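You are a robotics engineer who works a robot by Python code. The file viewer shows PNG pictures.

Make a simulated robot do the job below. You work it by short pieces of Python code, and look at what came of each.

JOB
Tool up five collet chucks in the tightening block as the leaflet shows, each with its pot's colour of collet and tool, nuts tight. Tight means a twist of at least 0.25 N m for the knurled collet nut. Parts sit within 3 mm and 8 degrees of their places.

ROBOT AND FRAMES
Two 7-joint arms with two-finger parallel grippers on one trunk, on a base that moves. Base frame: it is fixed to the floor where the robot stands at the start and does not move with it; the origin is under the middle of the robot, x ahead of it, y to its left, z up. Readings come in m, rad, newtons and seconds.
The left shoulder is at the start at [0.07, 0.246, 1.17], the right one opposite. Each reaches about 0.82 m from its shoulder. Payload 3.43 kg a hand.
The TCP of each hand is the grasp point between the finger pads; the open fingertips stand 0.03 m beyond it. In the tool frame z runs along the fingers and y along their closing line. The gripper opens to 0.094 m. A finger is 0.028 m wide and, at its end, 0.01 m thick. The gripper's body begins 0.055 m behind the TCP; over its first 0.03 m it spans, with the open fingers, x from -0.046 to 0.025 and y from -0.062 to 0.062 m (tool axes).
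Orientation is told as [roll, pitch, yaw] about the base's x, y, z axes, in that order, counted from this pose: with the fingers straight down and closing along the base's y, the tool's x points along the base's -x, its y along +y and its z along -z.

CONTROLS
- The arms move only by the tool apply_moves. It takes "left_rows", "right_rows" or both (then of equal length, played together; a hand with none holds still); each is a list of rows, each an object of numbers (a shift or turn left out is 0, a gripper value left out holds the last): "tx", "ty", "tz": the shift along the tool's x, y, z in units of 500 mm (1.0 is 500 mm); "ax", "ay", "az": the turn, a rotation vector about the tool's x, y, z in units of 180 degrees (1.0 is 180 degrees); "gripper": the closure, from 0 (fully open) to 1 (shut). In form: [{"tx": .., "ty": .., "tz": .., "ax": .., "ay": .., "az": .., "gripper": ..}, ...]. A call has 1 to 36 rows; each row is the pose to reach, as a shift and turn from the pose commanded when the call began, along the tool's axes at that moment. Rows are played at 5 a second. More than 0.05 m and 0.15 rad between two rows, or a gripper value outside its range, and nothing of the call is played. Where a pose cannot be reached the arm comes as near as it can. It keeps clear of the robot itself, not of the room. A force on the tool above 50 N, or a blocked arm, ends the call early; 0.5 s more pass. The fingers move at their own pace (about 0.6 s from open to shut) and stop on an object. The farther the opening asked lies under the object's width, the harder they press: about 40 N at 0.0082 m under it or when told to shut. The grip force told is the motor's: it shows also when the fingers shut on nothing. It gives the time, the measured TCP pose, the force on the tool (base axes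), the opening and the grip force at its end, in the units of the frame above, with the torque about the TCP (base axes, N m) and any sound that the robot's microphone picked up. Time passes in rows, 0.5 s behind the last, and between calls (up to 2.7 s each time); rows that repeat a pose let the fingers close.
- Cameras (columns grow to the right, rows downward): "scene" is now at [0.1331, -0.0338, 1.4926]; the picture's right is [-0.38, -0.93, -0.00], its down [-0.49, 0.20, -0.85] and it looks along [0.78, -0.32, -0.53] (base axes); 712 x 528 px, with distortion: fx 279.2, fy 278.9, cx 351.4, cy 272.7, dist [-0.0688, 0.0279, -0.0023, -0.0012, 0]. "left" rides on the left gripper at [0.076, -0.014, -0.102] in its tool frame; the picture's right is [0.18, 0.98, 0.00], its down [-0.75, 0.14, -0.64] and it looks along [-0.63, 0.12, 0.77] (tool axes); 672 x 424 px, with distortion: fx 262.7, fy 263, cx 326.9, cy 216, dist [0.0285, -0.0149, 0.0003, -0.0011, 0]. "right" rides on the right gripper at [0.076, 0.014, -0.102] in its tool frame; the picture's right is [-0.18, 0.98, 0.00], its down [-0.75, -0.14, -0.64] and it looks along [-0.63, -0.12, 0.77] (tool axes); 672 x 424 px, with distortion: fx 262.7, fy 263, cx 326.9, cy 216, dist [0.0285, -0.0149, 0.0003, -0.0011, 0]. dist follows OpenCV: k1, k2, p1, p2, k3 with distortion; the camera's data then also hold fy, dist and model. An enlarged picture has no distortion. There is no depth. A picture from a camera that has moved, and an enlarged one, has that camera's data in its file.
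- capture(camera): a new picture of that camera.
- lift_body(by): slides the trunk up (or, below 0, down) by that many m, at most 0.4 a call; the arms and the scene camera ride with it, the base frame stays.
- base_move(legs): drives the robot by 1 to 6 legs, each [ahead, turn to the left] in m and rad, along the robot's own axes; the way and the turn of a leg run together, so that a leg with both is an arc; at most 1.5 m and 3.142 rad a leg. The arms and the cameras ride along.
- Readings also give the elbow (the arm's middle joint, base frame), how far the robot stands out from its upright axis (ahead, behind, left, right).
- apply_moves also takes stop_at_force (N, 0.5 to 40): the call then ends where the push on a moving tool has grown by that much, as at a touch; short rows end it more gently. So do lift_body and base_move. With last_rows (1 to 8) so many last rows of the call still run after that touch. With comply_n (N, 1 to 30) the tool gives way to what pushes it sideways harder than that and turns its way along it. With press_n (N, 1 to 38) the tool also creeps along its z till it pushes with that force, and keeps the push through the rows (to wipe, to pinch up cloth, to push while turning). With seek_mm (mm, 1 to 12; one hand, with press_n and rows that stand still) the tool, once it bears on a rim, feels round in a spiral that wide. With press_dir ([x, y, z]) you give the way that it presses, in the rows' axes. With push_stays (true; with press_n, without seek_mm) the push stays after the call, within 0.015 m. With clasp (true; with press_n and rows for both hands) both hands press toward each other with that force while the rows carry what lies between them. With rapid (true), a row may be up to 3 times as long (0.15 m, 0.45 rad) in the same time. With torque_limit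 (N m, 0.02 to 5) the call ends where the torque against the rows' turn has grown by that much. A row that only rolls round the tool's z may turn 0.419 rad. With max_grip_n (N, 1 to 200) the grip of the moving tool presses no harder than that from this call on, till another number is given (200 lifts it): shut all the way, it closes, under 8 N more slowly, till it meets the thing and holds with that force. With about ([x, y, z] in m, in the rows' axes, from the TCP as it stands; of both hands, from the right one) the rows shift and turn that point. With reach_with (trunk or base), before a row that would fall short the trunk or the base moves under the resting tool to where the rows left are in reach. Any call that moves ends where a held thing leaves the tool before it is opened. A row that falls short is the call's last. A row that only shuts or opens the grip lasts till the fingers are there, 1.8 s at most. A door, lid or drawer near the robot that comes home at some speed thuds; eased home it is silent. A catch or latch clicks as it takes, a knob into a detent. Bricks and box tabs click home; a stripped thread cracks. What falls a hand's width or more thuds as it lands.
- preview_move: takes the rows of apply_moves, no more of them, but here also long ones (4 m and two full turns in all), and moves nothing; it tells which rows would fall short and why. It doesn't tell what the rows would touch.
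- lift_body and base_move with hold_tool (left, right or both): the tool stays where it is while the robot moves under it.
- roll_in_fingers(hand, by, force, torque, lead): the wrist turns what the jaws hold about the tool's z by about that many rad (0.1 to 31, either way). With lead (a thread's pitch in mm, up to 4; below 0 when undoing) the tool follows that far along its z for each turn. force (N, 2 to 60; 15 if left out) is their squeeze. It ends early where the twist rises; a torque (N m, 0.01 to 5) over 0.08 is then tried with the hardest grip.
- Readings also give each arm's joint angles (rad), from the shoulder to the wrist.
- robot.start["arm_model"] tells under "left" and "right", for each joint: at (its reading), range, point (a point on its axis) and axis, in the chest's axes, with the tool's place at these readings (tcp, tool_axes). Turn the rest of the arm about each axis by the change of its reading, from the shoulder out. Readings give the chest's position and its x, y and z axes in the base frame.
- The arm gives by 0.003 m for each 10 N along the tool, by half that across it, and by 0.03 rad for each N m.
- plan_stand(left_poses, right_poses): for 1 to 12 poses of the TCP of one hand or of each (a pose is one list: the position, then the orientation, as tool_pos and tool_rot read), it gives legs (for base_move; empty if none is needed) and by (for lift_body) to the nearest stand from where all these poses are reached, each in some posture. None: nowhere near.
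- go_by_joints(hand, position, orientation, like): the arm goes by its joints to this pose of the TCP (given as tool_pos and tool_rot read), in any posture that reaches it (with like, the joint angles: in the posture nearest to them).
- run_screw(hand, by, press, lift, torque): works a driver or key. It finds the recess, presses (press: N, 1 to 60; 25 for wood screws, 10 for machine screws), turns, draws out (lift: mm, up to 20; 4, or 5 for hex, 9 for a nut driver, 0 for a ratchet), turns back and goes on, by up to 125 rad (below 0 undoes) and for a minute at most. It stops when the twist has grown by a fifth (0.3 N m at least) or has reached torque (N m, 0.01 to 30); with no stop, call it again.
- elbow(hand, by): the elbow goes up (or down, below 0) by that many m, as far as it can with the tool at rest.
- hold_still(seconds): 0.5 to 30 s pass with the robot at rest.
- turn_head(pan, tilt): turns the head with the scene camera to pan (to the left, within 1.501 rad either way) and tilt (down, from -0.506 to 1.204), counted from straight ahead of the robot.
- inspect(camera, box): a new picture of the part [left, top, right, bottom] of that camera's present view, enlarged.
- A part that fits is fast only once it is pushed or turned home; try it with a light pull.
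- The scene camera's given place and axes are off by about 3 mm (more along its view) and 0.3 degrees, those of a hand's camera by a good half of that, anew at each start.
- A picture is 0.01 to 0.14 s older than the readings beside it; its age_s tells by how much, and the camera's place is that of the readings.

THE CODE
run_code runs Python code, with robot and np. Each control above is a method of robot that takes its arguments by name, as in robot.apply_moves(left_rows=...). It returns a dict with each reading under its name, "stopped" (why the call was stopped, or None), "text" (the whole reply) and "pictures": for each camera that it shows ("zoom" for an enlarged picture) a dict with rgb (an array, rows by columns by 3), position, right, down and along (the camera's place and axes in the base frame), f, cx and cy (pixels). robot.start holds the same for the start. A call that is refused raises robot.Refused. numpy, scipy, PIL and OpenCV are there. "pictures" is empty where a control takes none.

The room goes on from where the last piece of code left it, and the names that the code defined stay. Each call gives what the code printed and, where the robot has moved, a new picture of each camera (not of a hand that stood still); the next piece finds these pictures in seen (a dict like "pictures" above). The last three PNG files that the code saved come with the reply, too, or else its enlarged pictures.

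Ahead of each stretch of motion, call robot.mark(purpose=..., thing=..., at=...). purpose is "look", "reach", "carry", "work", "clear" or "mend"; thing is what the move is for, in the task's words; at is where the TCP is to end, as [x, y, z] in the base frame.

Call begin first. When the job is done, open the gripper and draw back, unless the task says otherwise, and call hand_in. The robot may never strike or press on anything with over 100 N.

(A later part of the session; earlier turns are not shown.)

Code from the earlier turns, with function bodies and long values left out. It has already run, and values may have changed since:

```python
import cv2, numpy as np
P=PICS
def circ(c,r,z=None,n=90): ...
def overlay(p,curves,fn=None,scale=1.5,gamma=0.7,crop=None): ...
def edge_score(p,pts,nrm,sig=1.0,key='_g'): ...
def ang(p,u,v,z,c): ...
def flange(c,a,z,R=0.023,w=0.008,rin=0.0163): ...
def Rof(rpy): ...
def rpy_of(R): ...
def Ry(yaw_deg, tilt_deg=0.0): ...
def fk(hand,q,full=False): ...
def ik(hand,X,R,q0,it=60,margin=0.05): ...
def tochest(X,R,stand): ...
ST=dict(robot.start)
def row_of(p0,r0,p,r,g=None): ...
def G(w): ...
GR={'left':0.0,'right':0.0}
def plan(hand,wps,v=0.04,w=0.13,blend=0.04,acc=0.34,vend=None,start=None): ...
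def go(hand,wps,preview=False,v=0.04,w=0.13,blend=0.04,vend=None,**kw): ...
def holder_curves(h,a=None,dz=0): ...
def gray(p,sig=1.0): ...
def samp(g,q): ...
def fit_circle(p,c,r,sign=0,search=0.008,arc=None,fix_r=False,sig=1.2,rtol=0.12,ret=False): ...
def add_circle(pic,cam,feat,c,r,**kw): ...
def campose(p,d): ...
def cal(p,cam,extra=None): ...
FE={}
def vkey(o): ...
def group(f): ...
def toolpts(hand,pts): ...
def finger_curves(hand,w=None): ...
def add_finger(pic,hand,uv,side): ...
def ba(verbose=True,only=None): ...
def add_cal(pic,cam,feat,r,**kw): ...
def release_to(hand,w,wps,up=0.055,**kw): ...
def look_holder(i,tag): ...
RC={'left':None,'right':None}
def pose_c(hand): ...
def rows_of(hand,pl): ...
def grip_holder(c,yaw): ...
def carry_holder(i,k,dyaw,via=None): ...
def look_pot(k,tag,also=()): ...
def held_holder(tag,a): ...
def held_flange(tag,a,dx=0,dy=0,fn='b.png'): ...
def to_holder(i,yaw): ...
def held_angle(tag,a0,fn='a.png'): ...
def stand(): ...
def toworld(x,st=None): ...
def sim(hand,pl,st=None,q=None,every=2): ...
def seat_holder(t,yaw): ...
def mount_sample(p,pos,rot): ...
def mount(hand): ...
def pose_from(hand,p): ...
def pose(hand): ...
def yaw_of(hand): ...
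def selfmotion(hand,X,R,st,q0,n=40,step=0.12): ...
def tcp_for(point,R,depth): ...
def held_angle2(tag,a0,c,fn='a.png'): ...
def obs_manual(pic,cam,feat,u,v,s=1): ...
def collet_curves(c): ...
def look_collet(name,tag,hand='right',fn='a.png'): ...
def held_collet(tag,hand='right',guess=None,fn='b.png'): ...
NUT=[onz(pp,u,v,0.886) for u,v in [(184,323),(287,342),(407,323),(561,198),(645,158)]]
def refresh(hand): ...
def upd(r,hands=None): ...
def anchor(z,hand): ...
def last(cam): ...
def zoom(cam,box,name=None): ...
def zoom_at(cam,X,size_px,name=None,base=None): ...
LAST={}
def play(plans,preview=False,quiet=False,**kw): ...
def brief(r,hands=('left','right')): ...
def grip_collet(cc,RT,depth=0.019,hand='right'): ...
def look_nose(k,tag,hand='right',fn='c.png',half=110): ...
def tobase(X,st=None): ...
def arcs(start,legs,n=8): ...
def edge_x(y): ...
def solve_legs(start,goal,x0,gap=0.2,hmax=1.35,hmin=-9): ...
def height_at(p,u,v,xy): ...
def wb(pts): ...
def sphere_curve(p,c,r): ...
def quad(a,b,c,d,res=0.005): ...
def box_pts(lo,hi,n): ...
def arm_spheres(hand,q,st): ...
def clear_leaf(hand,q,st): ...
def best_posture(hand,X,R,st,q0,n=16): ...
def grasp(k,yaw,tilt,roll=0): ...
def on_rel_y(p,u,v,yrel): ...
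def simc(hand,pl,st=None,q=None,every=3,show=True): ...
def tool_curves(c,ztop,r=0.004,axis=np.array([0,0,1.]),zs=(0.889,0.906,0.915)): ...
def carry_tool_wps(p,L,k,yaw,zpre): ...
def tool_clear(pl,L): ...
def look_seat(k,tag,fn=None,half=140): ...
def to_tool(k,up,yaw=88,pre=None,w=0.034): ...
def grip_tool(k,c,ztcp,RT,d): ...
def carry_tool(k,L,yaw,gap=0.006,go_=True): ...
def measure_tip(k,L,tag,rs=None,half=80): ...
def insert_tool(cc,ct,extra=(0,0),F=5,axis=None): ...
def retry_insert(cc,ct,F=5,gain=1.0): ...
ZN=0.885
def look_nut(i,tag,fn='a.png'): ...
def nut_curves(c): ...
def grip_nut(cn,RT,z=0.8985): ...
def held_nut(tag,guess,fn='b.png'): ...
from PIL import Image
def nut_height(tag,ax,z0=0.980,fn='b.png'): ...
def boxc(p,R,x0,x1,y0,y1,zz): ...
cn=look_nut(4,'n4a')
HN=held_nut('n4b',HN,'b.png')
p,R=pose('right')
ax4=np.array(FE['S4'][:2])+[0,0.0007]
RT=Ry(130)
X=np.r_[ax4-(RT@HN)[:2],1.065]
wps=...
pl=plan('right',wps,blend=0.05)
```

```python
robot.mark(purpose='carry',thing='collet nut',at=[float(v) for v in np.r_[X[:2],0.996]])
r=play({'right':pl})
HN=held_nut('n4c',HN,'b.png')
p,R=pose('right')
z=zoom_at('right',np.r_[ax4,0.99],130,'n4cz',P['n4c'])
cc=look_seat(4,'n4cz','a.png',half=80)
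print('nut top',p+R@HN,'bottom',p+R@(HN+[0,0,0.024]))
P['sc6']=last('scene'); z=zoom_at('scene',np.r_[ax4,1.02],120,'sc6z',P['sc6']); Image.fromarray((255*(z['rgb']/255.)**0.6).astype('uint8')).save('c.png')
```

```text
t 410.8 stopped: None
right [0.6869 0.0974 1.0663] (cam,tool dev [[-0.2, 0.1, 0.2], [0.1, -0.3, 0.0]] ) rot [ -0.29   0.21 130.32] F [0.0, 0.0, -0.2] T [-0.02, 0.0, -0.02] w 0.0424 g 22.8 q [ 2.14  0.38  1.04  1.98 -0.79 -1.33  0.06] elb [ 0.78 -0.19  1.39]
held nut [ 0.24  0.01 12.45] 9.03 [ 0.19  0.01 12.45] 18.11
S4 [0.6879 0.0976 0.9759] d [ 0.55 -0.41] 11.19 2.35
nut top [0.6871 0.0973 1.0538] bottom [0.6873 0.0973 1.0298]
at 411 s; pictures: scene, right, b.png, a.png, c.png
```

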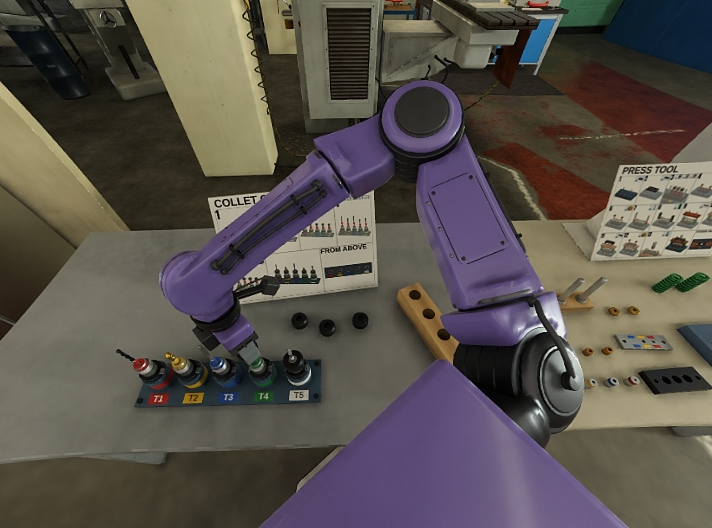

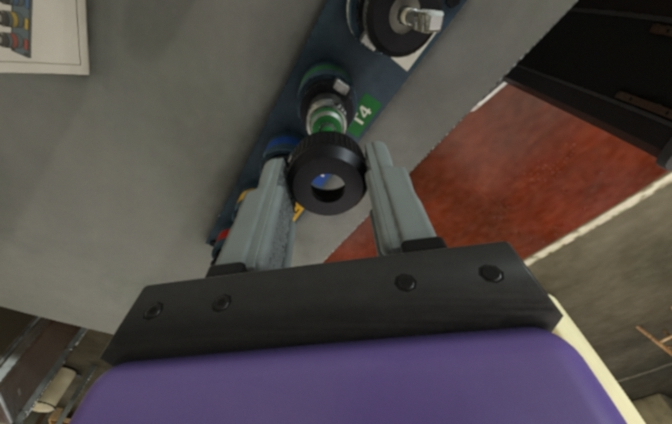

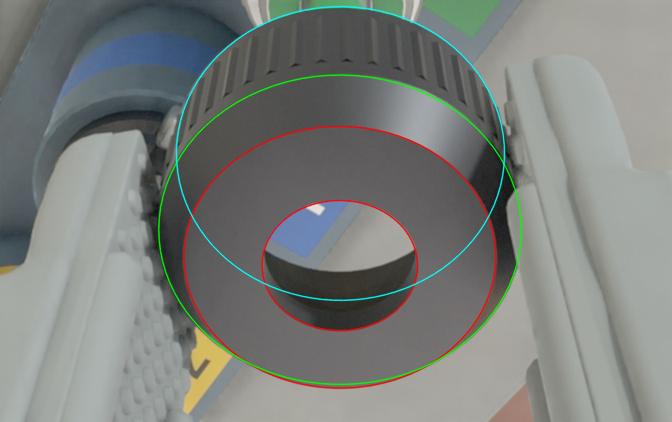

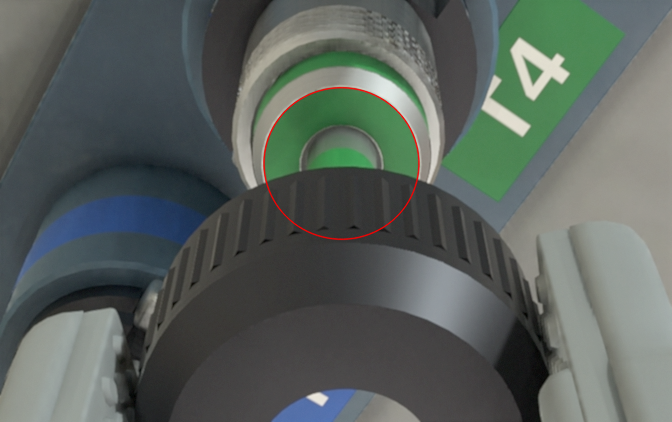

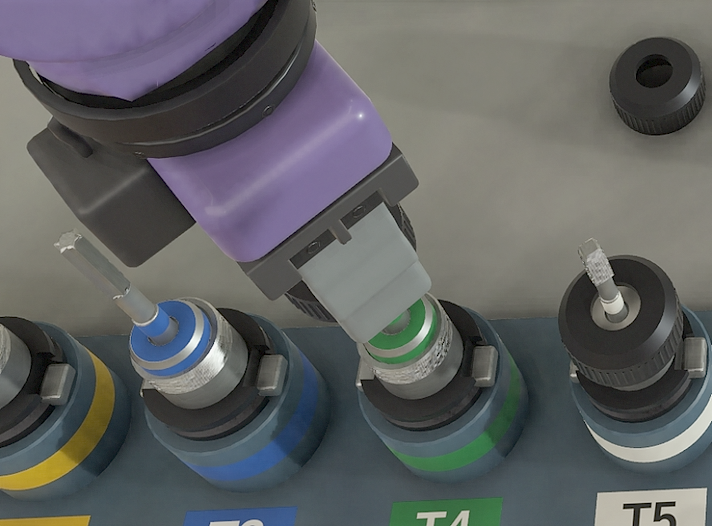

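```python
def lower_nut(ax,RT,HN,zlow=0.9805,f=4):
    p,R=pose('right'); off=RT@HN; X=np.r_[np.array(ax[:2])-off[:2],zlow-off[2]]
    pl=plan('right',[(np.r_[X[:2],p[2]-0.008],RT,None),(X+[0,0,0.005],RT,None)],v=0.005,blend=0.004,vend=5)
    pl+=[(X+[0,0,0.005-0.001*k],RT,GR['right']) for k in range(1,6)]
    r=play({'right':pl},stop_at_force=f); p,R=pose('right'); print('nut top',np.round(p+R@HN,4)); return r
r=lower_nut(cc,RT,HN)
HN2=held_nut('n4d',HN,'b.png')
```

```text
t 415.0 stopped: stopped in row 19 (right hand): the force on the tool changed by as much as was asked; the commanded pose now lies on the row's line, as far along as the tool got
right [0.6864 0.0988 0.9958] (cam,tool dev [[-1.1, 0.4, -0.4], [1.1, -0.4, 0.4]] ) rot [  0.01   0.09 130.2 ] F [0.3, 0.2, -3.6] T [-0.02, -0.01, -0.05] w 0.0424 g 22.5 q [ 2.01  0.32  0.96  1.95 -0.98 -1.19  0.07] elb [ 0.78 -0.17  1.36]
nut top [0.6866 0.0986 0.9834]
held nut [ 0.23  0.03 12.45] 8.99 [ 0.1   0.02 12.45] 18.14
at 415 s; pictures: scene, right, b.png
```

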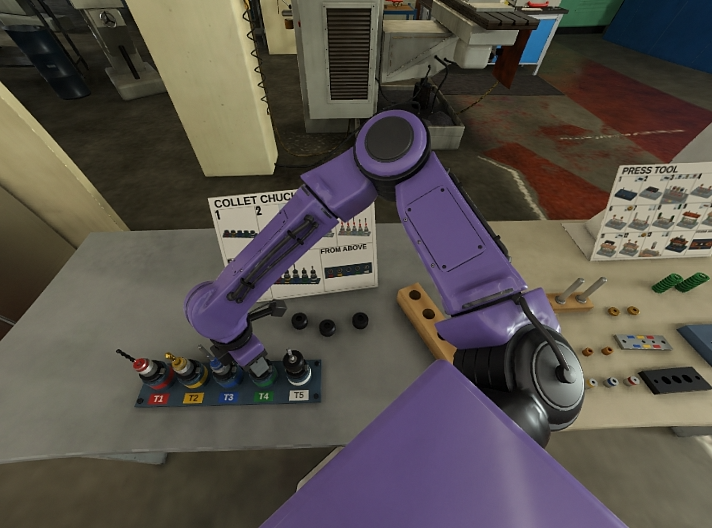

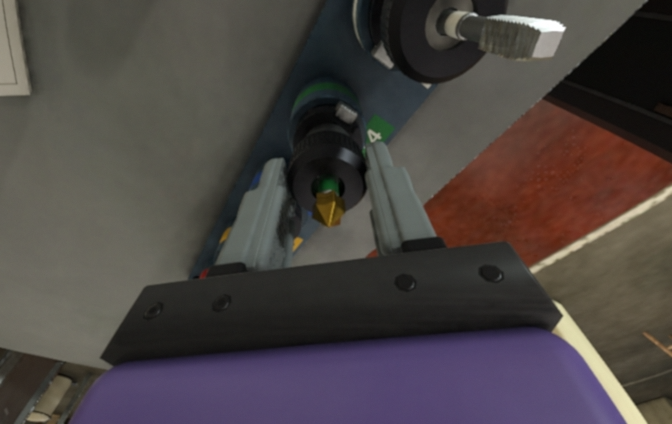

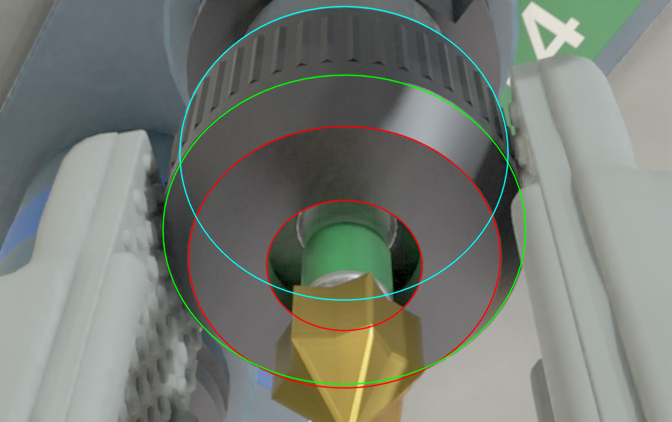

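```python
def roll(by=22,lead=1.4):
    r=upd(robot.roll_in_fingers(hand='right',by=by,force=15,torque=0.4,lead=lead)); LAST['r']=r
    brief(r,('right',)); GR['right']=G(r['right_width']); RC['right']=None; return r
robot.mark(purpose='work',thing='collet nut',at=[0.687,0.0985,0.9915])
r=roll()
c3=nut_height('n4e',np.array([0.687,0.0985]),0.981)
```

```text
t 483.4 stopped: None
right [0.6863 0.0989 0.9913] (cam,tool dev [[-0.2, -0.1, 0.1], [0.2, 0.1, -0.1]] ) rot [  0.03   0.66 171.75] F [0.4, -0.2, 0.7] T [-0.02, 0.02, -0.01] w 0.0645 g 0.0 q [ 1.65  0.46  1.28  1.94 -1.15 -1.56 -0.47] elb [ 0.81 -0.2   1.27]
  | fingers rolled: 15.01
  | strokes: 6
nut top by size [0.6866 0.0986 0.9808] in tool [ 0.2   0.32 10.54] score 1.21
at 483 s; pictures: scene, right, b.png
```

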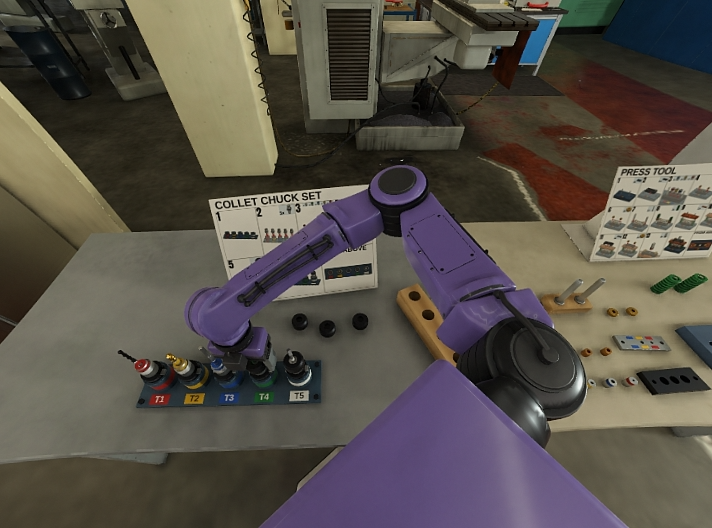

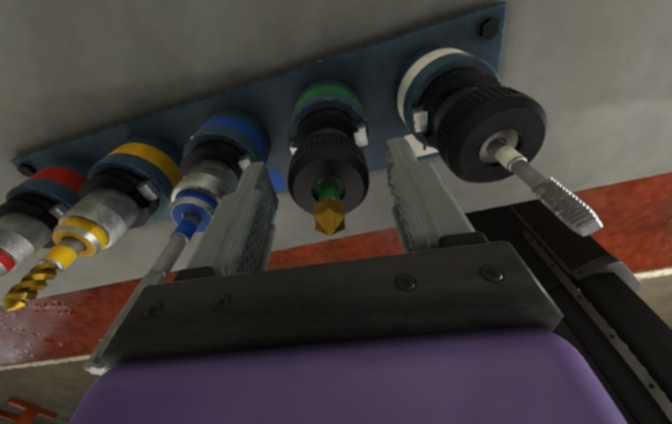

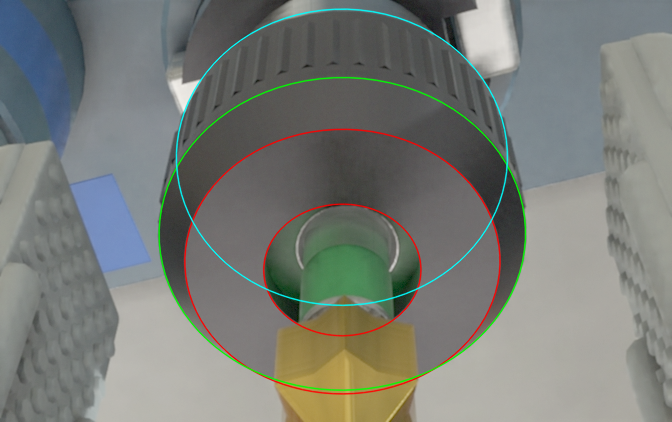

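```python
r=roll(by=12,lead=1.0)
c3=nut_height('n4f',np.array([0.687,0.0985]),0.980)
```

```text
t 532.5 stopped: the twist at the wrist rose to the torque asked for
right [0.6875 0.099  0.9887] (cam,tool dev [[-0.6, -0.2, -0.2], [0.6, 0.2, 0.2]] ) rot [ -0.12   0.7  156.11] F [-0.1, 0.2, 0.8] T [0.0, -0.03, 0.03] w 0.0617 g 0.1 q [ 1.79  0.41  1.14  1.94 -1.11 -1.41 -0.26] elb [ 0.81 -0.19  1.3 ]
  | fingers rolled: 6.405
  | strokes: 6
  | stopped: the twist at the wrist rose to the torque asked for
nut top by size [0.6878 0.0986 0.979 ] in tool [0.29 0.33 9.73] score 1.21
at 533 s; pictures: scene, right, b.png
```

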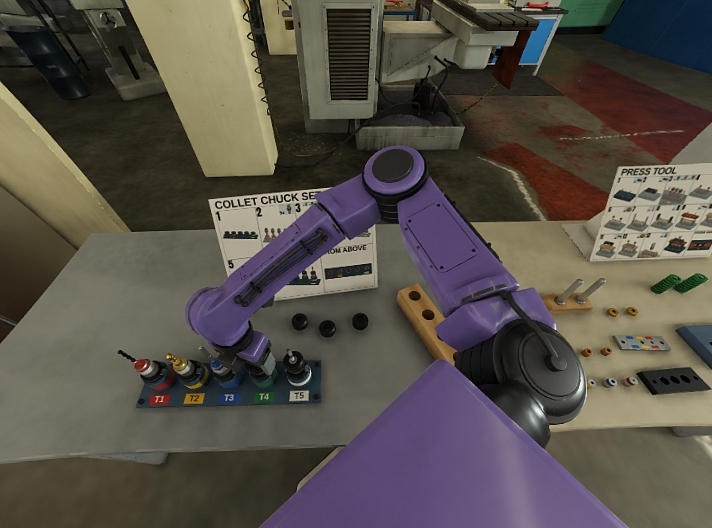

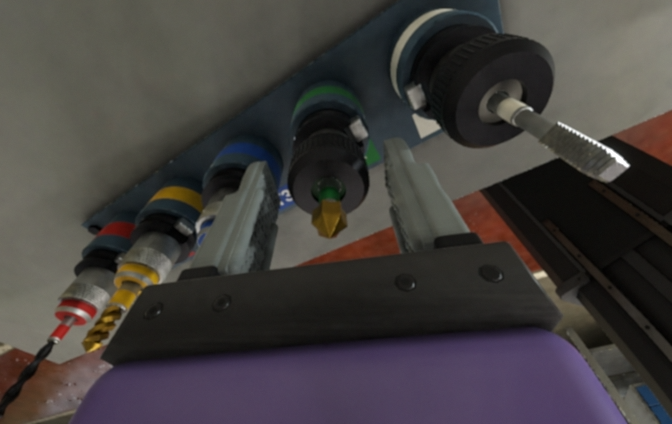

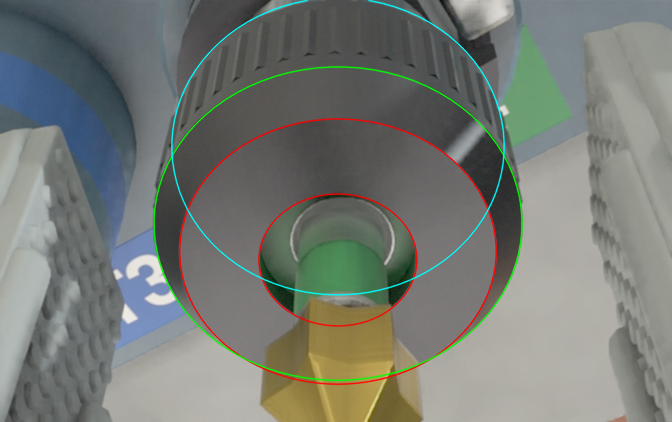

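```python
TH=25.; x0=-0.004
def tilt_pose(ax,ztop,yaw,dep=0.017):
    R=Ry(yaw,-TH); Pp=np.r_[ax[:2],ztop-dep]; return Pp-R@np.array([x0,0,0.03]),R
p_,R_=tilt_pose(FE['S3'],0.9792,130); print(p_,R_.T@[0,0,1], 'tool top in tool frame',R_.T@(np.r_[FE['S3'][:2],1.055]-p_))
def boxdist(q,lo,hi): return np.linalg.norm(np.maximum(np.maximum(lo-q,q-hi),0),axis=-1)
BX=[((-0.046,-0.062,-0.085),(0.025,0.062,-0.055)),((-0.014,0.028,-0.055),(0.014,0.05,0.0)),((-0.014,-0.05,-0.055),(0.014,-0.028,0.0)),((-0.014,0.028,0),(0.014,0.044,0.03)),((-0.014,-0.044,0),(0.014,-0.028,0.03)),((-0.055,-0.055,-0.2),(0.04,0.055,-0.085)),((0.05,-0.02,-0.125),(0.10,0.04,-0.079))]
TR={1:0.003,2:0.005,3:0.004,4:0.008,5:0.004}; TT={1:1.045,2:1.018,3:1.055,4:1.013,5:1.032}
def clear_tools(p,R,skipnut=None):
    out={}
    for k in range(1,6):
        c=FE['S%d'%k][:2]; zz=np.linspace(0.98,TT[k],30); pts=np.c_[np.tile(c,(30,1)),zz]; q=(pts-p)@R
        d=min(boxdist(q,np.array(a),np.array(b)).min() for a,b in BX)-TR[k]
        if k!=skipnut:
            t=np.linspace(0,2*np.pi,36); pts=np.concatenate([np.c_[c[0]+0.0215*np.cos(t),c[1]+0.0215*np.sin(t),np.full(36,z)] for z in(0.96,0.97,0.979)]); q=(pts-p)@R
            d=min(d,min(boxdist(q,np.array(a),np.array(b)).min() for a,b in BX))
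        out[k]=round(d*1000,1)
    return out
for y in range(270,-100,-30): print(y,clear_tools(*tilt_pose(FE['S3'],0.9792,y),skipnut=3))
am=robot.start['arm_model']['right']; print([j['range'] for j in am['joints']] if 'joints' in am else am.keys())
q=np.array(ST['right_joint angles']); st=stand()
for rng in (range(150,280,15),range(150,-100,-15)):
    qq=q.copy()
    for y in rng:
        p_,R_=tilt_pose(FE['S3'],0.9792,y); qq,e=ik('right',*tochest(p_,R_,st),qq,margin=0.01)
        print(y,'err %.4f'%e,np.round(qq,2),np.round(toworld(fk('right',qq,True)[2][3],st),2))
```

```text
[0.6863 0.187  0.9911] [ 0.4226  0.     -0.9063] tool top in tool frame [ 0.0352 -0.     -0.0541]
270 {1: np.float64(127.4), 2: np.float64(48.2), 3: np.float64(5.7), 4: np.float64(3.7), 5: np.float64(64.2)}
240 {1: np.float64(112.4), 2: np.float64(35.6), 3: np.float64(5.7), 4: np.float64(0.5), 5: np.float64(51.8)}
210 {1: np.float64(97.6), 2: np.float64(16.5), 3: np.float64(5.7), 4: np.float64(10.5), 5: np.float64(70.0)}
180 {1: np.float64(94.4), 2: np.float64(16.5), 3: np.float64(5.7), 4: np.float64(15.3), 5: np.float64(93.2)}
150 {1: np.float64(76.3), 2: np.float64(9.1), 3: np.float64(5.7), 4: np.float64(14.4), 5: np.float64(96.4)}
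120 {1: np.float64(49.2), 2: np.float64(0.4), 3: np.float64(5.7), 4: np.float64(31.0), 5: np.float64(108.1)}
90 {1: np.float64(59.7), 2: np.float64(3.8), 3: np.float64(5.7), 4: np.float64(48.3), 5: np.float64(127.5)}
60 {1: np.float64(47.7), 2: np.float64(-1.5), 3: np.float64(5.7), 4: np.float64(35.6), 5: np.float64(112.4)}
30 {1: np.float64(70.0), 2: np.float64(10.5), 3: np.float64(5.7), 4: np.float64(16.4), 5: np.float64(97.6)}
0 {1: np.float64(93.2), 2: np.float64(15.3), 3: np.float64(5.7), 4: np.float64(16.5), 5: np.float64(94.4)}
-30 {1: np.float64(96.3), 2: np.float64(14.5), 3: np.float64(5.7), 4: np.float64(8.9), 5: np.float64(76.3)}
-60 {1: np.float64(108.1), 2: np.float64(30.9), 3: np.float64(5.7), 4: np.float64(1.9), 5: np.float64(52.4)}
-90 {1: np.float64(127.4), 2: np.float64(48.2), 3: np.float64(5.7), 4: np.float64(3.7), 5: np.float64(64.2)}
dict_keys(['at', 'range', 'point', 'axis', 'slides', 'tcp', 'tool_axes'])
150 err 0.0000 [ 1.84 -0.14  1.03  1.46 -0.91 -1.72  0.01] [ 0.72 -0.05  1.32]
165 err 0.0000 [ 1.84 -0.08  1.07  1.58 -1.07 -1.67 -0.16] [ 0.73 -0.07  1.32]
180 err 0.0000 [ 1.82 -0.    1.09  1.69 -1.23 -1.62 -0.36] [ 0.75 -0.08  1.32]
195 err 0.0000 [ 1.8   0.09  1.12  1.79 -1.39 -1.55 -0.58] [ 0.76 -0.1   1.31]
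210 err 0.0000 [ 1.77  0.18  1.14  1.87 -1.53 -1.47 -0.83] [ 0.78 -0.12  1.3 ]
225 err 0.0001 [ 1.73  0.27  1.16  1.93 -1.64 -1.37 -1.13] [ 0.79 -0.15  1.29]
240 err 0.0001 [ 1.7   0.36  1.18  1.97 -1.7  -1.25 -1.46] [ 0.8  -0.17  1.28]
255 err 0.0000 [ 1.68  0.44  1.2   1.97 -1.69 -1.12 -1.84] [ 0.81 -0.19  1.28]
270 err 0.0000 [ 1.66  0.49  1.22  1.95 -1.6  -1.02 -2.26] [ 0.81 -0.2   1.27]
150 err 0.0000 [ 1.84 -0.14  1.03  1.46 -0.91 -1.72  0.01] [ 0.72 -0.05  1.32]
135 err 0.0000 [ 1.84 -0.19  1.    1.35 -0.75 -1.76  0.18] [ 0.71 -0.04  1.32]
120 err 0.0000 [ 1.84 -0.22  0.96  1.24 -0.59 -1.8   0.34] [ 0.7  -0.04  1.31]
105 err 0.0000 [ 1.83 -0.24  0.92  1.15 -0.45 -1.82  0.51] [ 0.7  -0.03  1.31]
90 err 0.0000 [ 1.82 -0.24  0.89  1.08 -0.32 -1.83  0.67] [ 0.7  -0.03  1.31]
75 err 0.0000 [ 1.81 -0.22  0.86  1.05 -0.22 -1.81  0.84] [ 0.71 -0.04  1.3 ]
60 err 0.0000 [ 1.82 -0.19  0.83  1.06 -0.14 -1.76  1.  ] [ 0.71 -0.05  1.31]
45 err 0.0000 [ 1.84 -0.14  0.81  1.1  -0.08 -1.66  1.15] [ 0.72 -0.06  1.31]
30 err 0.0000 [ 1.87 -0.08  0.79  1.18 -0.05 -1.53  1.3 ] [ 0.73 -0.07  1.32]
15 err 0.0000 [ 1.92 -0.03  0.76  1.27 -0.04 -1.37  1.43] [ 0.74 -0.08  1.33]
0 err 0.0000 [ 1.97  0.02  0.72  1.38 -0.03 -1.18  1.56] [ 0.75 -0.1   1.35]
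-15 err 0.0000 [ 2.03  0.06  0.68  1.5  -0.03 -0.99  1.69] [ 0.75 -0.11  1.37]
-30 err 0.0000 [ 2.1   0.07  0.63  1.61 -0.02 -0.78  1.82] [ 0.75 -0.12  1.38]
-45 err 0.0000 [ 2.17  0.05  0.58  1.72  0.01 -0.57  1.96] [ 0.74 -0.12  1.4 ]
-60 err 0.0001 [ 2.25  0.    0.54  1.82  0.06 -0.38  2.1 ] [ 0.72 -0.12  1.42]
-75 err 0.0001 [ 2.32 -0.08  0.51  1.89  0.14 -0.21  2.25] [ 0.7  -0.1   1.43]
-90 err 0.0001 [ 2.4  -0.2   0.49  1.95  0.26 -0.08  2.41] [ 0.66 -0.09  1.45]
at 533 s; pictures: none, as the robot has not moved
```

```python
BXc=list(BX)
BXr=[((-0.025,-0.062,-0.085),(0.025,0.062,-0.055)),((-0.046,-0.028,-0.085),(0.0,0.028,-0.055)),((-0.036,-0.048,-0.085),(0.0,0.048,-0.055))]+BXc[1:]
for TH,x0,dep in((25,-0.004,0.017),(22,0.001,0.015),(20,0.004,0.015)):
    print(TH,x0,dep)
    for y in range(270,-100,-15):
        BX=BXc; a=clear_tools(*tilt_pose(FE['S3'],0.9792,y,dep),skipnut=3); BX=BXr; b=clear_tools(*tilt_pose(FE['S3'],0.9792,y,dep),skipnut=3)
        print('  ',y,'box',float(min(a[2],a[4])),'real',float(min(b[2],b[4])),'own',float(b[3]),end=';')
    print()
```

```text
25 -0.004 0.017
   270 box 3.7 real 3.7 own 5.7;   255 box 2.7 real 2.7 own 5.7;   240 box 0.5 real 4.3 own 5.7;   225 box 5.0 real 6.8 own 5.7;   210 box 10.5 real 10.5 own 5.7;   195 box 9.3 real 9.3 own 5.7;   180 box 15.3 real 15.3 own 5.7;   165 box 11.2 real 11.2 own 5.7;   150 box 9.1 real 9.1 own 5.7;   135 box 6.3 real 7.4 own 5.7;   120 box 0.4 real 3.6 own 5.7;   105 box 0.3 real 0.3 own 5.7;   90 box 3.8 real 3.8 own 5.7;   75 box 2.3 real 2.3 own 5.7;   60 box -1.5 real 4.6 own 5.7;   45 box 3.5 real 5.8 own 5.7;   30 box 10.5 real 10.5 own 5.7;   15 box 9.2 real 9.2 own 5.7;   0 box 15.3 real 15.3 own 5.7;   -15 box 11.3 real 11.3 own 5.7;   -30 box 8.9 real 8.9 own 5.7;   -45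 box 7.9 real 9.4 own 5.7;   -60 box 1.9 real 5.2 own 5.7;   -75 box 1.4 real 1.4 own 5.7;   -90 box 3.7 real 3.7 own 5.7;
22 0.001 0.015
   270 box 6.0 real 6.0 own 5.6;   255 box 5.4 real 5.4 own 5.6;   240 box 4.6 real 7.4 own 5.6;   225 box 8.8 real 10.1 own 5.6;   210 box 9.4 real 9.4 own 5.6;   195 box 9.9 real 9.9 own 5.6;   180 box 16.5 real 16.5 own 5.6;   165 box 12.6 real 12.6 own 5.6;   150 box 8.8 real 8.8 own 5.6;   135 box 9.6 real 10.3 own 5.6;   120 box 4.4 real 6.4 own 5.6;   105 box 2.8 real 2.8 own 5.6;   90 box 4.9 real 4.9 own 5.6;   75 box 4.0 real 4.0 own 5.6;   60 box 2.7 real 6.8 own 5.6;   45 box 7.1 real 8.8 own 5.6;   30 box 9.6 real 9.6 own 5.6;   15 box 10.0 real 10.0 own 5.6;   0 box 16.5 real 16.5 own 5.6;   -15 box 12.6 real 12.6 own 5.6;   -30 box 8.9 real 8.9 own 5.6;   -45 box 11.3 real 12.3 own 5.6;   -60 box 6.0 real 8.3 own 5.6;   -75 box 4.7 real 4.7 own 5.6;   -90 box 6.0 real 6.0 own 5.6;
20 0.004 0.015
   270 box 7.2 real 7.2 own 5.4;   255 box 6.6 real 6.6 own 5.4;   240 box 6.2 real 8.8 own 5.4;   225 box 10.2 real 11.4 own 5.4;   210 box 8.6 real 8.6 own 5.4;   195 box 10.0 real 10.0 own 5.4;   180 box 16.5 real 16.5 own 5.4;   165 box 12.9 real 12.9 own 5.4;   150 box 8.4 real 8.4 own 5.4;   135 box 10.8 real 11.1 own 5.4;   120 box 6.0 real 7.6 own 5.4;   105 box 4.2 real 4.2 own 5.4;   90 box 5.8 real 5.8 own 5.4;   75 box 5.0 real 5.0 own 5.4;   60 box 4.4 real 7.9 own 5.4;   45 box 8.5 real 10.0 own 5.4;   30 box 8.5 real 8.5 own 5.4;   15 box 9.8 real 9.8 own 5.4;   0 box 16.5 real 16.5 own 5.4;   -15 box 12.9 real 12.9 own 5.4;   -30 box 8.2 real 8.2 own 5.4;   -45 box 11.0 real 11.0 own 5.4;   -60 box 7.7 real 9.5 own 5.4;   -75 box 6.1 real 6.1 own 5.4;   -90 box 7.2 real 7.2 own 5.4;
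at 533 s; pictures: none, as the robot has not moved
```

```python
TH,x0,DEP=20.,0.004,0.015; BX=BXc
p,R=pose('right'); YP=180
Xg,RT=tilt_pose(NUT[1],ZN,YP,DEP)
wps=[(p+[0.002,-0.001,0.06],Ry(156),G(0.060)),([0.765,0.045,1.06],Ry(165,-7),None),(Xg+[0,0.005,0.085],RT,None),(Xg+[0,0,0.04],RT,G(0.058))]
pl=plan('right',wps,blend=0.04)
simc('right',pl,every=2); play({'right':pl},preview=True)
for X_,R_,g in pl: print(np.round(X_,3),{k:float(v) for k,v in clear_tools(X_,R_,skipnut=4).items() if k>2})
print(clear_tools(Xg,RT))
```

```text
0 [0.688 0.099 0.996] err 0.0001 q [ 1.8   0.42  1.14  1.94 -1.09 -1.42 -0.26] elbow [ 0.805 -0.189  1.308] clear 0.221
2 [0.697 0.093 1.044] err 0.0000 q [ 1.9   0.48  1.19  1.97 -0.95 -1.5  -0.29] elbow [ 0.804 -0.209  1.332] clear 0.237
4 [0.755 0.048 1.054] err 0.0000 q [ 1.94  0.66  1.15  2.04 -1.01 -1.6  -0.47] elbow [ 0.809 -0.261  1.334] clear 0.198
6 [ 0.78  -0.011  1.014] err 0.0000 q [ 1.9   0.85  1.05  2.22 -1.32 -1.6  -0.57] elbow [ 0.81  -0.314  1.311] clear 0.161
8 [ 0.79  -0.053  0.963] err 0.0000 q [ 1.8   0.97  0.93  2.3  -1.66 -1.55 -0.64] elbow [ 0.806 -0.347  1.282] clear 0.130
10 [ 0.79  -0.056  0.937] err 0.0001 q [ 1.74  0.95  0.91  2.27 -1.75 -1.5  -0.63] elbow [ 0.809 -0.342  1.271] clear 0.117
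min clear 0.117
11 rows; every row is in reach
[0.688 0.099 0.996] {3: 10.0, 4: 19.0, 5: 15.6}
[0.688 0.099 1.015] {3: 15.4, 4: 19.0, 5: 16.4}
[0.697 0.093 1.044] {3: 33.6, 4: 19.1, 5: 25.0}
[0.726 0.072 1.054] {3: 57.8, 4: 30.6, 5: 21.5}
[0.755 0.048 1.054] {3: 77.9, 4: 61.1, 5: 45.8}
[0.772 0.018 1.038] {3: 98.5, 4: 74.9, 5: 56.6}
[ 0.78  -0.011  1.014] {3: 124.4, 4: 64.9, 5: 43.8}
[ 0.787 -0.04   0.99 ] {3: 147.5, 4: 78.1, 5: 30.8}
[ 0.79  -0.053  0.963] {3: 155.1, 4: 87.6, 5: 22.8}
[ 0.79  -0.056  0.944] {3: 155.7, 4: 88.7, 5: 19.1}
[ 0.79  -0.056  0.937] {3: 155.9, 4: 89.5, 5: 18.2}
{1: np.float64(317.5), 2: np.float64(235.9), 3: np.float64(154.9), 4: np.float64(76.0), 5: np.float64(4.4)}
at 533 s; pictures: scene
```

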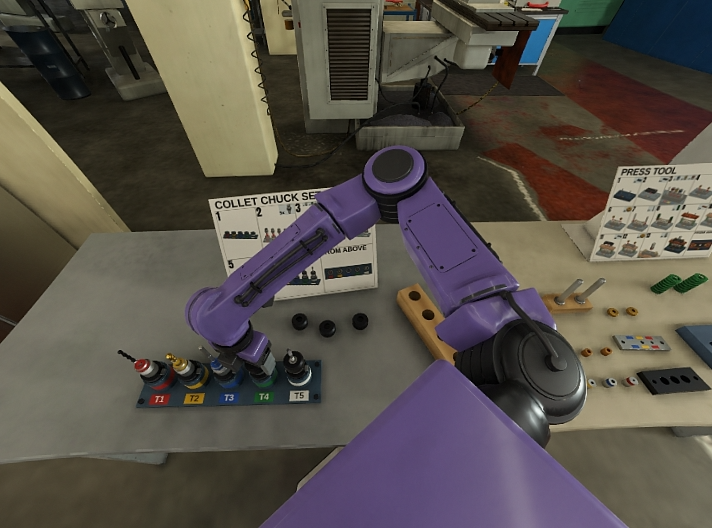

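```python
q=np.array(ST['right_joint angles']); st=stand()
for i,Y in((1,195),(1,205),(1,215),(0,200),(0,215),(0,230),(2,160),(2,180),(1,90)):
    Xg,Rg=tilt_pose(NUT[i],ZN,Y,DEP)
    wps=[(p+[0.002,-0.001,0.06],Ry(156),G(0.060)),([0.775,0.05,1.06],Ry(156+(Y-156)*0.35,-7),None),(Xg+[0,0.005,0.085],Rg,None),(Xg,Rg,G(0.058))]
    pl=plan('right',wps,blend=0.04); print(i,Y,np.round(simc('right',pl,show=False),2),min(min(clear_tools(a,b,skipnut=4).values()) for a,b,_ in pl[3:]))
    play({'right':pl},preview=True)
print(am['range'])
```

```text
min clear 0.101
1 195 [ 1.59  1.01  0.93  2.24 -1.99 -1.35 -0.92] 19.5
13 rows; every row is in reach
min clear 0.097
1 205 [ 1.55  1.08  0.96  2.25 -2.04 -1.28 -1.16] 25.4
14 rows; every row is in reach
min clear 0.093
1 215 [ 1.52  1.15  0.99  2.26 -2.07 -1.2  -1.41] 25.2
15 rows; every row is in reach
min clear 0.067
0 200 [ 1.55  0.8   1.04  2.   -1.86 -1.3  -1.08] 14.6
13 rows; every row is in reach
min clear 0.061
0 215 [ 1.5   0.89  1.1   2.03 -1.92 -1.21 -1.42] 14.7
15 rows; every row is in reach
min clear 0.056
0 230 [ 1.45  0.97  1.15  2.03 -1.92 -1.1  -1.8 ] 21.9
17 rows; every row is in reach
min clear 0.089
2 160 [ 1.75  1.15  0.74  2.28 -1.87 -1.48 -0.41] 26.0
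14 rows; every row is in reach
min clear 0.098
2 180 [ 1.69  1.3   0.77  2.34 -2.05 -1.38 -0.83] 26.4
14 rows; every row is in reach
min clear 0.079
1 90 [ 1.81  0.54  0.73  1.79 -1.03 -1.4   0.53] 26.6
16 rows; every row is in reach
[[-1.15192, 2.96706], [-0.40143, 2.56563], [-2.56563, 2.56563], [0.03491, 2.51327], [-2.86234, 2.86234], [-2.86234, 2.86234], [-3.00197, 3.00197]]
at 533 s; pictures: scene
```

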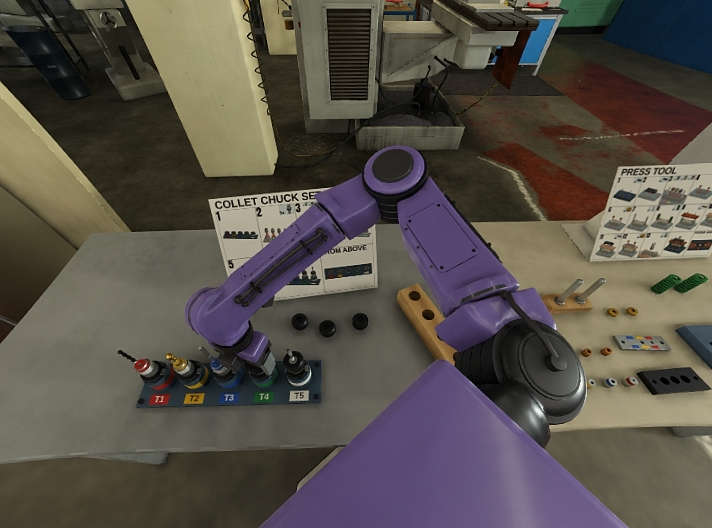

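```python
YP=205; Xg,RT=tilt_pose(NUT[1],ZN,YP,DEP)
wps=[(p+[0.002,-0.001,0.06],Ry(156),G(0.060)),([0.775,0.05,1.06],Ry(173,-7),None),(Xg+[0,0.005,0.085],RT,None),(Xg+[0,0,0.04],RT,G(0.058))]
robot.mark(purpose='reach',thing='collet nut',at=[float(v) for v in Xg])
r=go('right',wps,blend=0.04)
cn=look_nut(1,'n3a')
p,R=pose('right'); print('nut in tool',np.round(R.T@(cn-p)*1000,1))
```

```text
t 535.7 stopped: None
right [ 0.7908 -0.0623  0.9376] (cam,tool dev [[-0.3, 0.6, 0.3], [-0.5, -0.5, 0.3]] ) rot [   0.13   19.96 -154.68] F [-0.2, 0.1, -0.9] T [-0.02, -0.02, 0.0] w 0.0585 g 0.0 q [ 1.67  1.13  0.97  2.34 -1.9  -1.37 -1.19] elb [ 0.79 -0.39  1.25]
nut [ 0.8046 -0.0556  0.885 ] 8.65 2.03 [ 0.8041 -0.0555  0.885 ] 18.05 0.76
nut in tool [-3.5 -0.2 54.7]
at 536 s; pictures: scene, right, a.png
```

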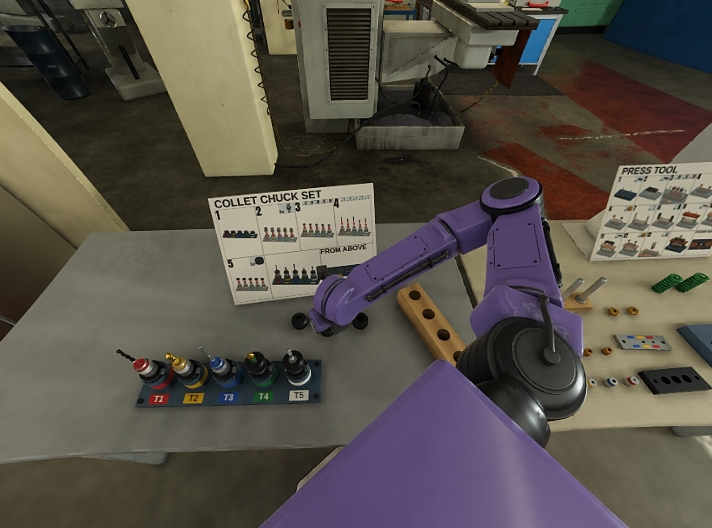

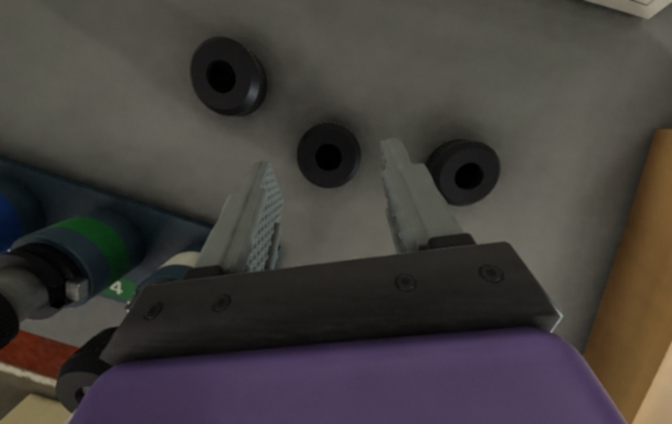

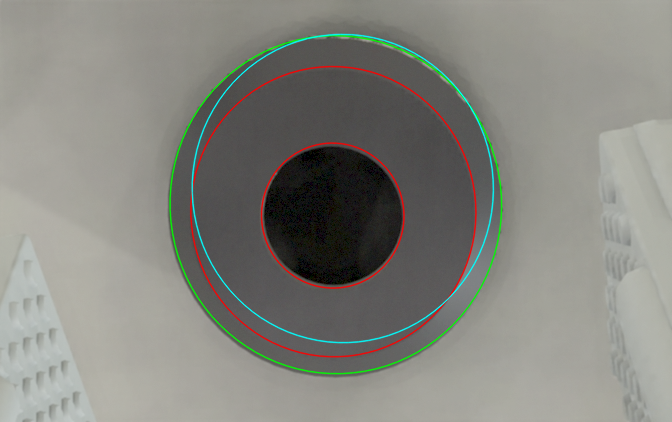

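```python
cn=np.array([0.8043,-0.0555,ZN]); X,_=tilt_pose(cn,ZN,YP,DEP); p,_=pose('right')
pl=plan('right',[(np.r_[X[:2],p[2]-0.012],RT,G(0.058)),(X,RT,G(0.053))],v=0.022,blend=0.006)+[(X,RT,G(0.047)),(X,RT,G(0.03))]
r=play({'right':pl},max_grip_n=25); p,R=pose('right')
HN=R.T@(cn-p); print(HN)
def held_nut2(tag,guess,fn='b.png'):
    P[tag]=last('right'); p,R=pose('right'); c=p+R@guess
    z=zoom_at('right',c-[0,0,0.006],170,tag+'hn',P[tag]); zc=cal(z,'right')
    c2,r2,s2=fit_circle(zc,c,0.018,search=0.002,rtol=0.04); c1,r1,s1=fit_circle(zc,c,0.009,search=0.002,rtol=0.05); c3,r3,s3=fit_circle(zc,c-[0,0,0.005],0.0215,search=0.002,rtol=0.04)
    for nm,cx,rx,sx in(('hole',c1,r1,s1),('top',c2,r2,s2),('outer',c3+[0,0,0.005],r3,s3)): print(nm,np.round(R.T@(cx-p)*1000,2),round(rx*1000,2),round(sx,2))
    overlay(zc,nut_curves(c1),fn,gamma=0.5,scale=1); return R.T@(c1-p)
h=held_nut2('n3b',HN)
```

```text
t 537.9 stopped: None
right [ 0.7916 -0.0619  0.8972] (cam,tool dev [[-0.4, -1.1, -0.2], [0.5, 0.5, 0.6]] ) rot [  -0.03   20.1  -155.  ] F [-1.0, 0.9, 1.3] T [0.03, 0.02, 0.02] w 0.0421 g 23.5 q [ 1.54  1.08  0.97  2.25 -2.04 -1.29 -1.16] elb [ 0.8  -0.38  1.24]
[ 0.0091 -0.0004  0.0163]
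hole [ 7.84  0.05 15.81] 9.02 1.41
top [ 7.94  0.03 15.84] 18.05 0.99
outer [ 7.91 -0.01 15.83] 21.61 1.59
at 538 s; pictures: scene, right, b.png
```

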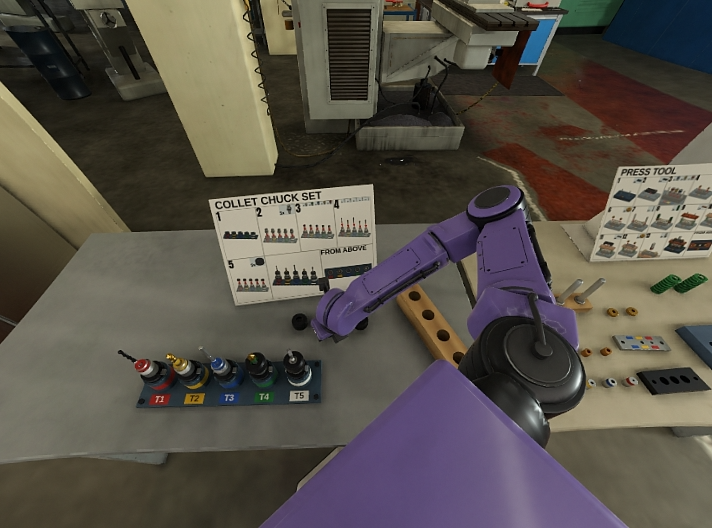

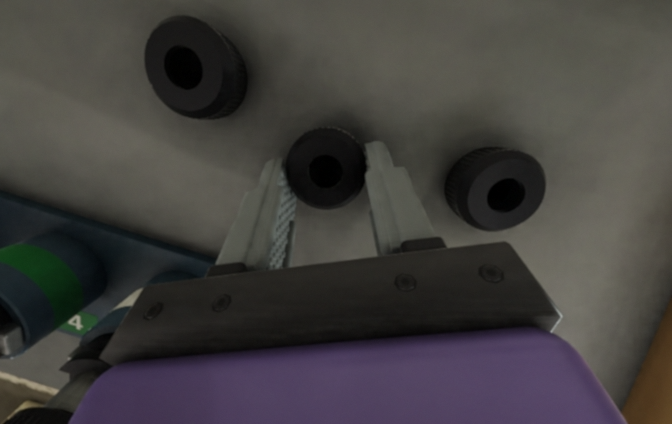

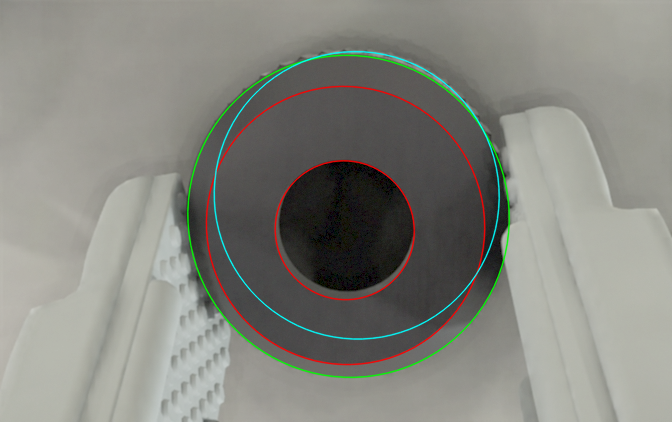

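```python
HN=np.array([0.0079,0.00003,0.0158])
def tp(c,yaw,hn=None):
    R=Ry(yaw,-TH); return np.array(c)-R@(HN if hn is None else hn),R
ax3=np.array(FE['S3'][:2])+[0,0.0005]; Y0=260
p,R=pose('right')
wps=[(p+[0,0,0.07],RT,None),(*tp([0.785,0.08,1.075],228),None),(*tp(np.r_[ax3+[0.025,-0.015],1.105],255),None),(*tp(np.r_[ax3,1.092],Y0),None)]
pl=plan('right',wps,blend=0.04)
simc('right',pl,every=2); play({'right':pl},preview=True)
for X_,R_,g in pl: print(np.round(X_+R_@HN,3),{k:float(v) for k,v in clear_tools(X_,R_).items()})
```

```text
0 [ 0.792 -0.062  0.904] err 0.0001 q [ 1.55  1.1   0.98  2.27 -2.03 -1.3  -1.16] elbow [ 0.796 -0.38   1.238] clear 0.098
2 [ 0.791 -0.059  0.954] err 0.0000 q [ 1.67  1.15  1.02  2.36 -1.85 -1.41 -1.19] elbow [ 0.79  -0.393  1.256] clear 0.118
4 [ 0.786 -0.012  1.012] err 0.0000 q [ 1.78  1.04  1.12  2.33 -1.61 -1.46 -1.32] elbow [ 0.802 -0.364  1.281] clear 0.148
6 [0.779 0.044 1.063] err 0.0000 q [ 1.86  0.88  1.23  2.22 -1.4  -1.47 -1.48] elbow [ 0.811 -0.32   1.306] clear 0.175
8 [0.758 0.095 1.096] err 0.0000 q [ 1.87  0.74  1.32  2.12 -1.29 -1.46 -1.68] elbow [ 0.814 -0.279  1.319] clear 0.206
10 [0.725 0.138 1.112] err 0.0000 q [ 1.84  0.6   1.4   2.02 -1.22 -1.44 -1.9 ] elbow [ 0.813 -0.239  1.321] clear 0.241
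12 [0.695 0.165 1.107] err 0.0000 q [ 1.8   0.5   1.43  1.97 -1.22 -1.42 -2.01] elbow [ 0.81  -0.208  1.315] clear 0.265
13 [0.69  0.168 1.104] err 0.0001 q [ 1.79  0.48  1.43  1.97 -1.23 -1.41 -2.02] elbow [ 0.809 -0.204  1.313] clear 0.268
min clear 0.098
14 rows; every row is in reach
[ 0.803 -0.056  0.892] {1: 333.0, 2: 254.2, 3: 178.1, 4: 105.5, 5: 33.2}
[ 0.803 -0.056  0.911] {1: 333.0, 2: 254.1, 3: 178.1, 4: 105.5, 5: 33.2}
[ 0.803 -0.054  0.942] {1: 331.9, 2: 253.7, 3: 178.6, 4: 105.1, 5: 32.6}
[ 0.8   -0.034  0.975] {1: 319.1, 2: 242.5, 3: 168.6, 4: 98.9, 5: 34.3}
[ 0.797 -0.005  1.   ] {1: 295.2, 2: 218.3, 3: 146.0, 4: 80.2, 5: 22.1}
[0.793 0.024 1.026] {1: 268.9, 2: 193.1, 3: 124.3, 4: 65.9, 5: 40.9}
[0.789 0.053 1.051] {1: 246.1, 2: 172.9, 3: 106.6, 4: 58.5, 5: 68.8}
[0.779 0.083 1.072] {1: 224.4, 2: 154.0, 3: 81.8, 4: 53.7, 5: 92.7}
[0.765 0.105 1.084] {1: 206.9, 2: 135.1, 3: 57.9, 4: 54.3, 5: 105.1}
[0.748 0.128 1.092] {1: 187.6, 2: 118.2, 3: 36.2, 4: 61.2, 5: 116.5}
[0.73  0.15  1.099] {1: 171.8, 2: 107.0, 3: 28.9, 4: 73.3, 5: 129.7}
[0.713 0.167 1.102] {1: 161.6, 2: 100.9, 3: 28.5, 4: 83.4, 5: 138.0}
[0.697 0.177 1.095] {1: 155.6, 2: 93.3, 3: 28.5, 4: 83.3, 5: 136.5}
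[0.692 0.181 1.092] {1: 153.5, 2: 91.2, 3: 30.5, 4: 82.1, 5: 135.9}
at 538 s; pictures: scene
```

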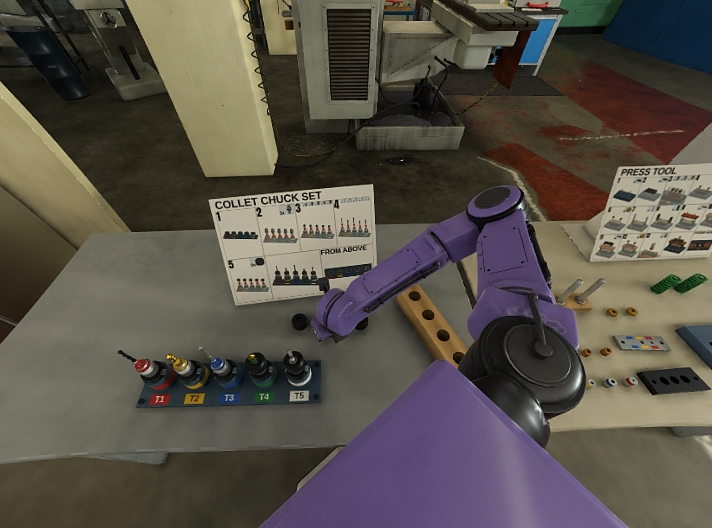

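```python
robot.mark(purpose='carry',thing='collet nut',at=[float(v) for v in tp(np.r_[ax3,0.9833],Y0)[0]])
r=play({'right':pl})
h=held_nut2('n3c',HN)
p,R=pose('right'); print('nut top',p+R@h)
zc=cal(P['n3chn'],'right')
overlay(zc,[circ(np.r_[ax3,1.055],0.004),(circ(np.r_[ax3,0.9759],0.0112),(0,255,0)),(circ(np.r_[ax3,0.966],0.016),(0,255,255))],'a.png',gamma=0.6,scale=1)
P['sc7']=last('scene'); z=zoom_at('scene',np.r_[ax3,1.05],120,'sc7z',P['sc7']); Image.fromarray((255*(z['rgb']/255.)**0.6).astype('uint8')).save('c.png')
```

```text
t 541.3 stopped: None
right [0.6908 0.1682 1.105 ] (cam,tool dev [[0.6, -0.1, 0.4], [-0.2, 0.3, 0.0]] ) rot [   0.01   20.17 -100.05] F [0.2, 0.8, -1.5] T [-0.01, 0.03, 0.02] w 0.0402 g 23.8 q [ 1.8   0.47  1.43  1.95 -1.22 -1.4  -2.03] elb [ 0.81 -0.2   1.32]
hole [10.34  0.07 16.7 ] 9.05 1.59
top [ 9.15 -1.61 16.26] 18.06 0.72
outer [10.3   0.04 16.68] 21.57 1.58
nut top [0.6935 0.1834 1.0928]
at 541 s; pictures: scene, right, b.png, a.png, c.png
```

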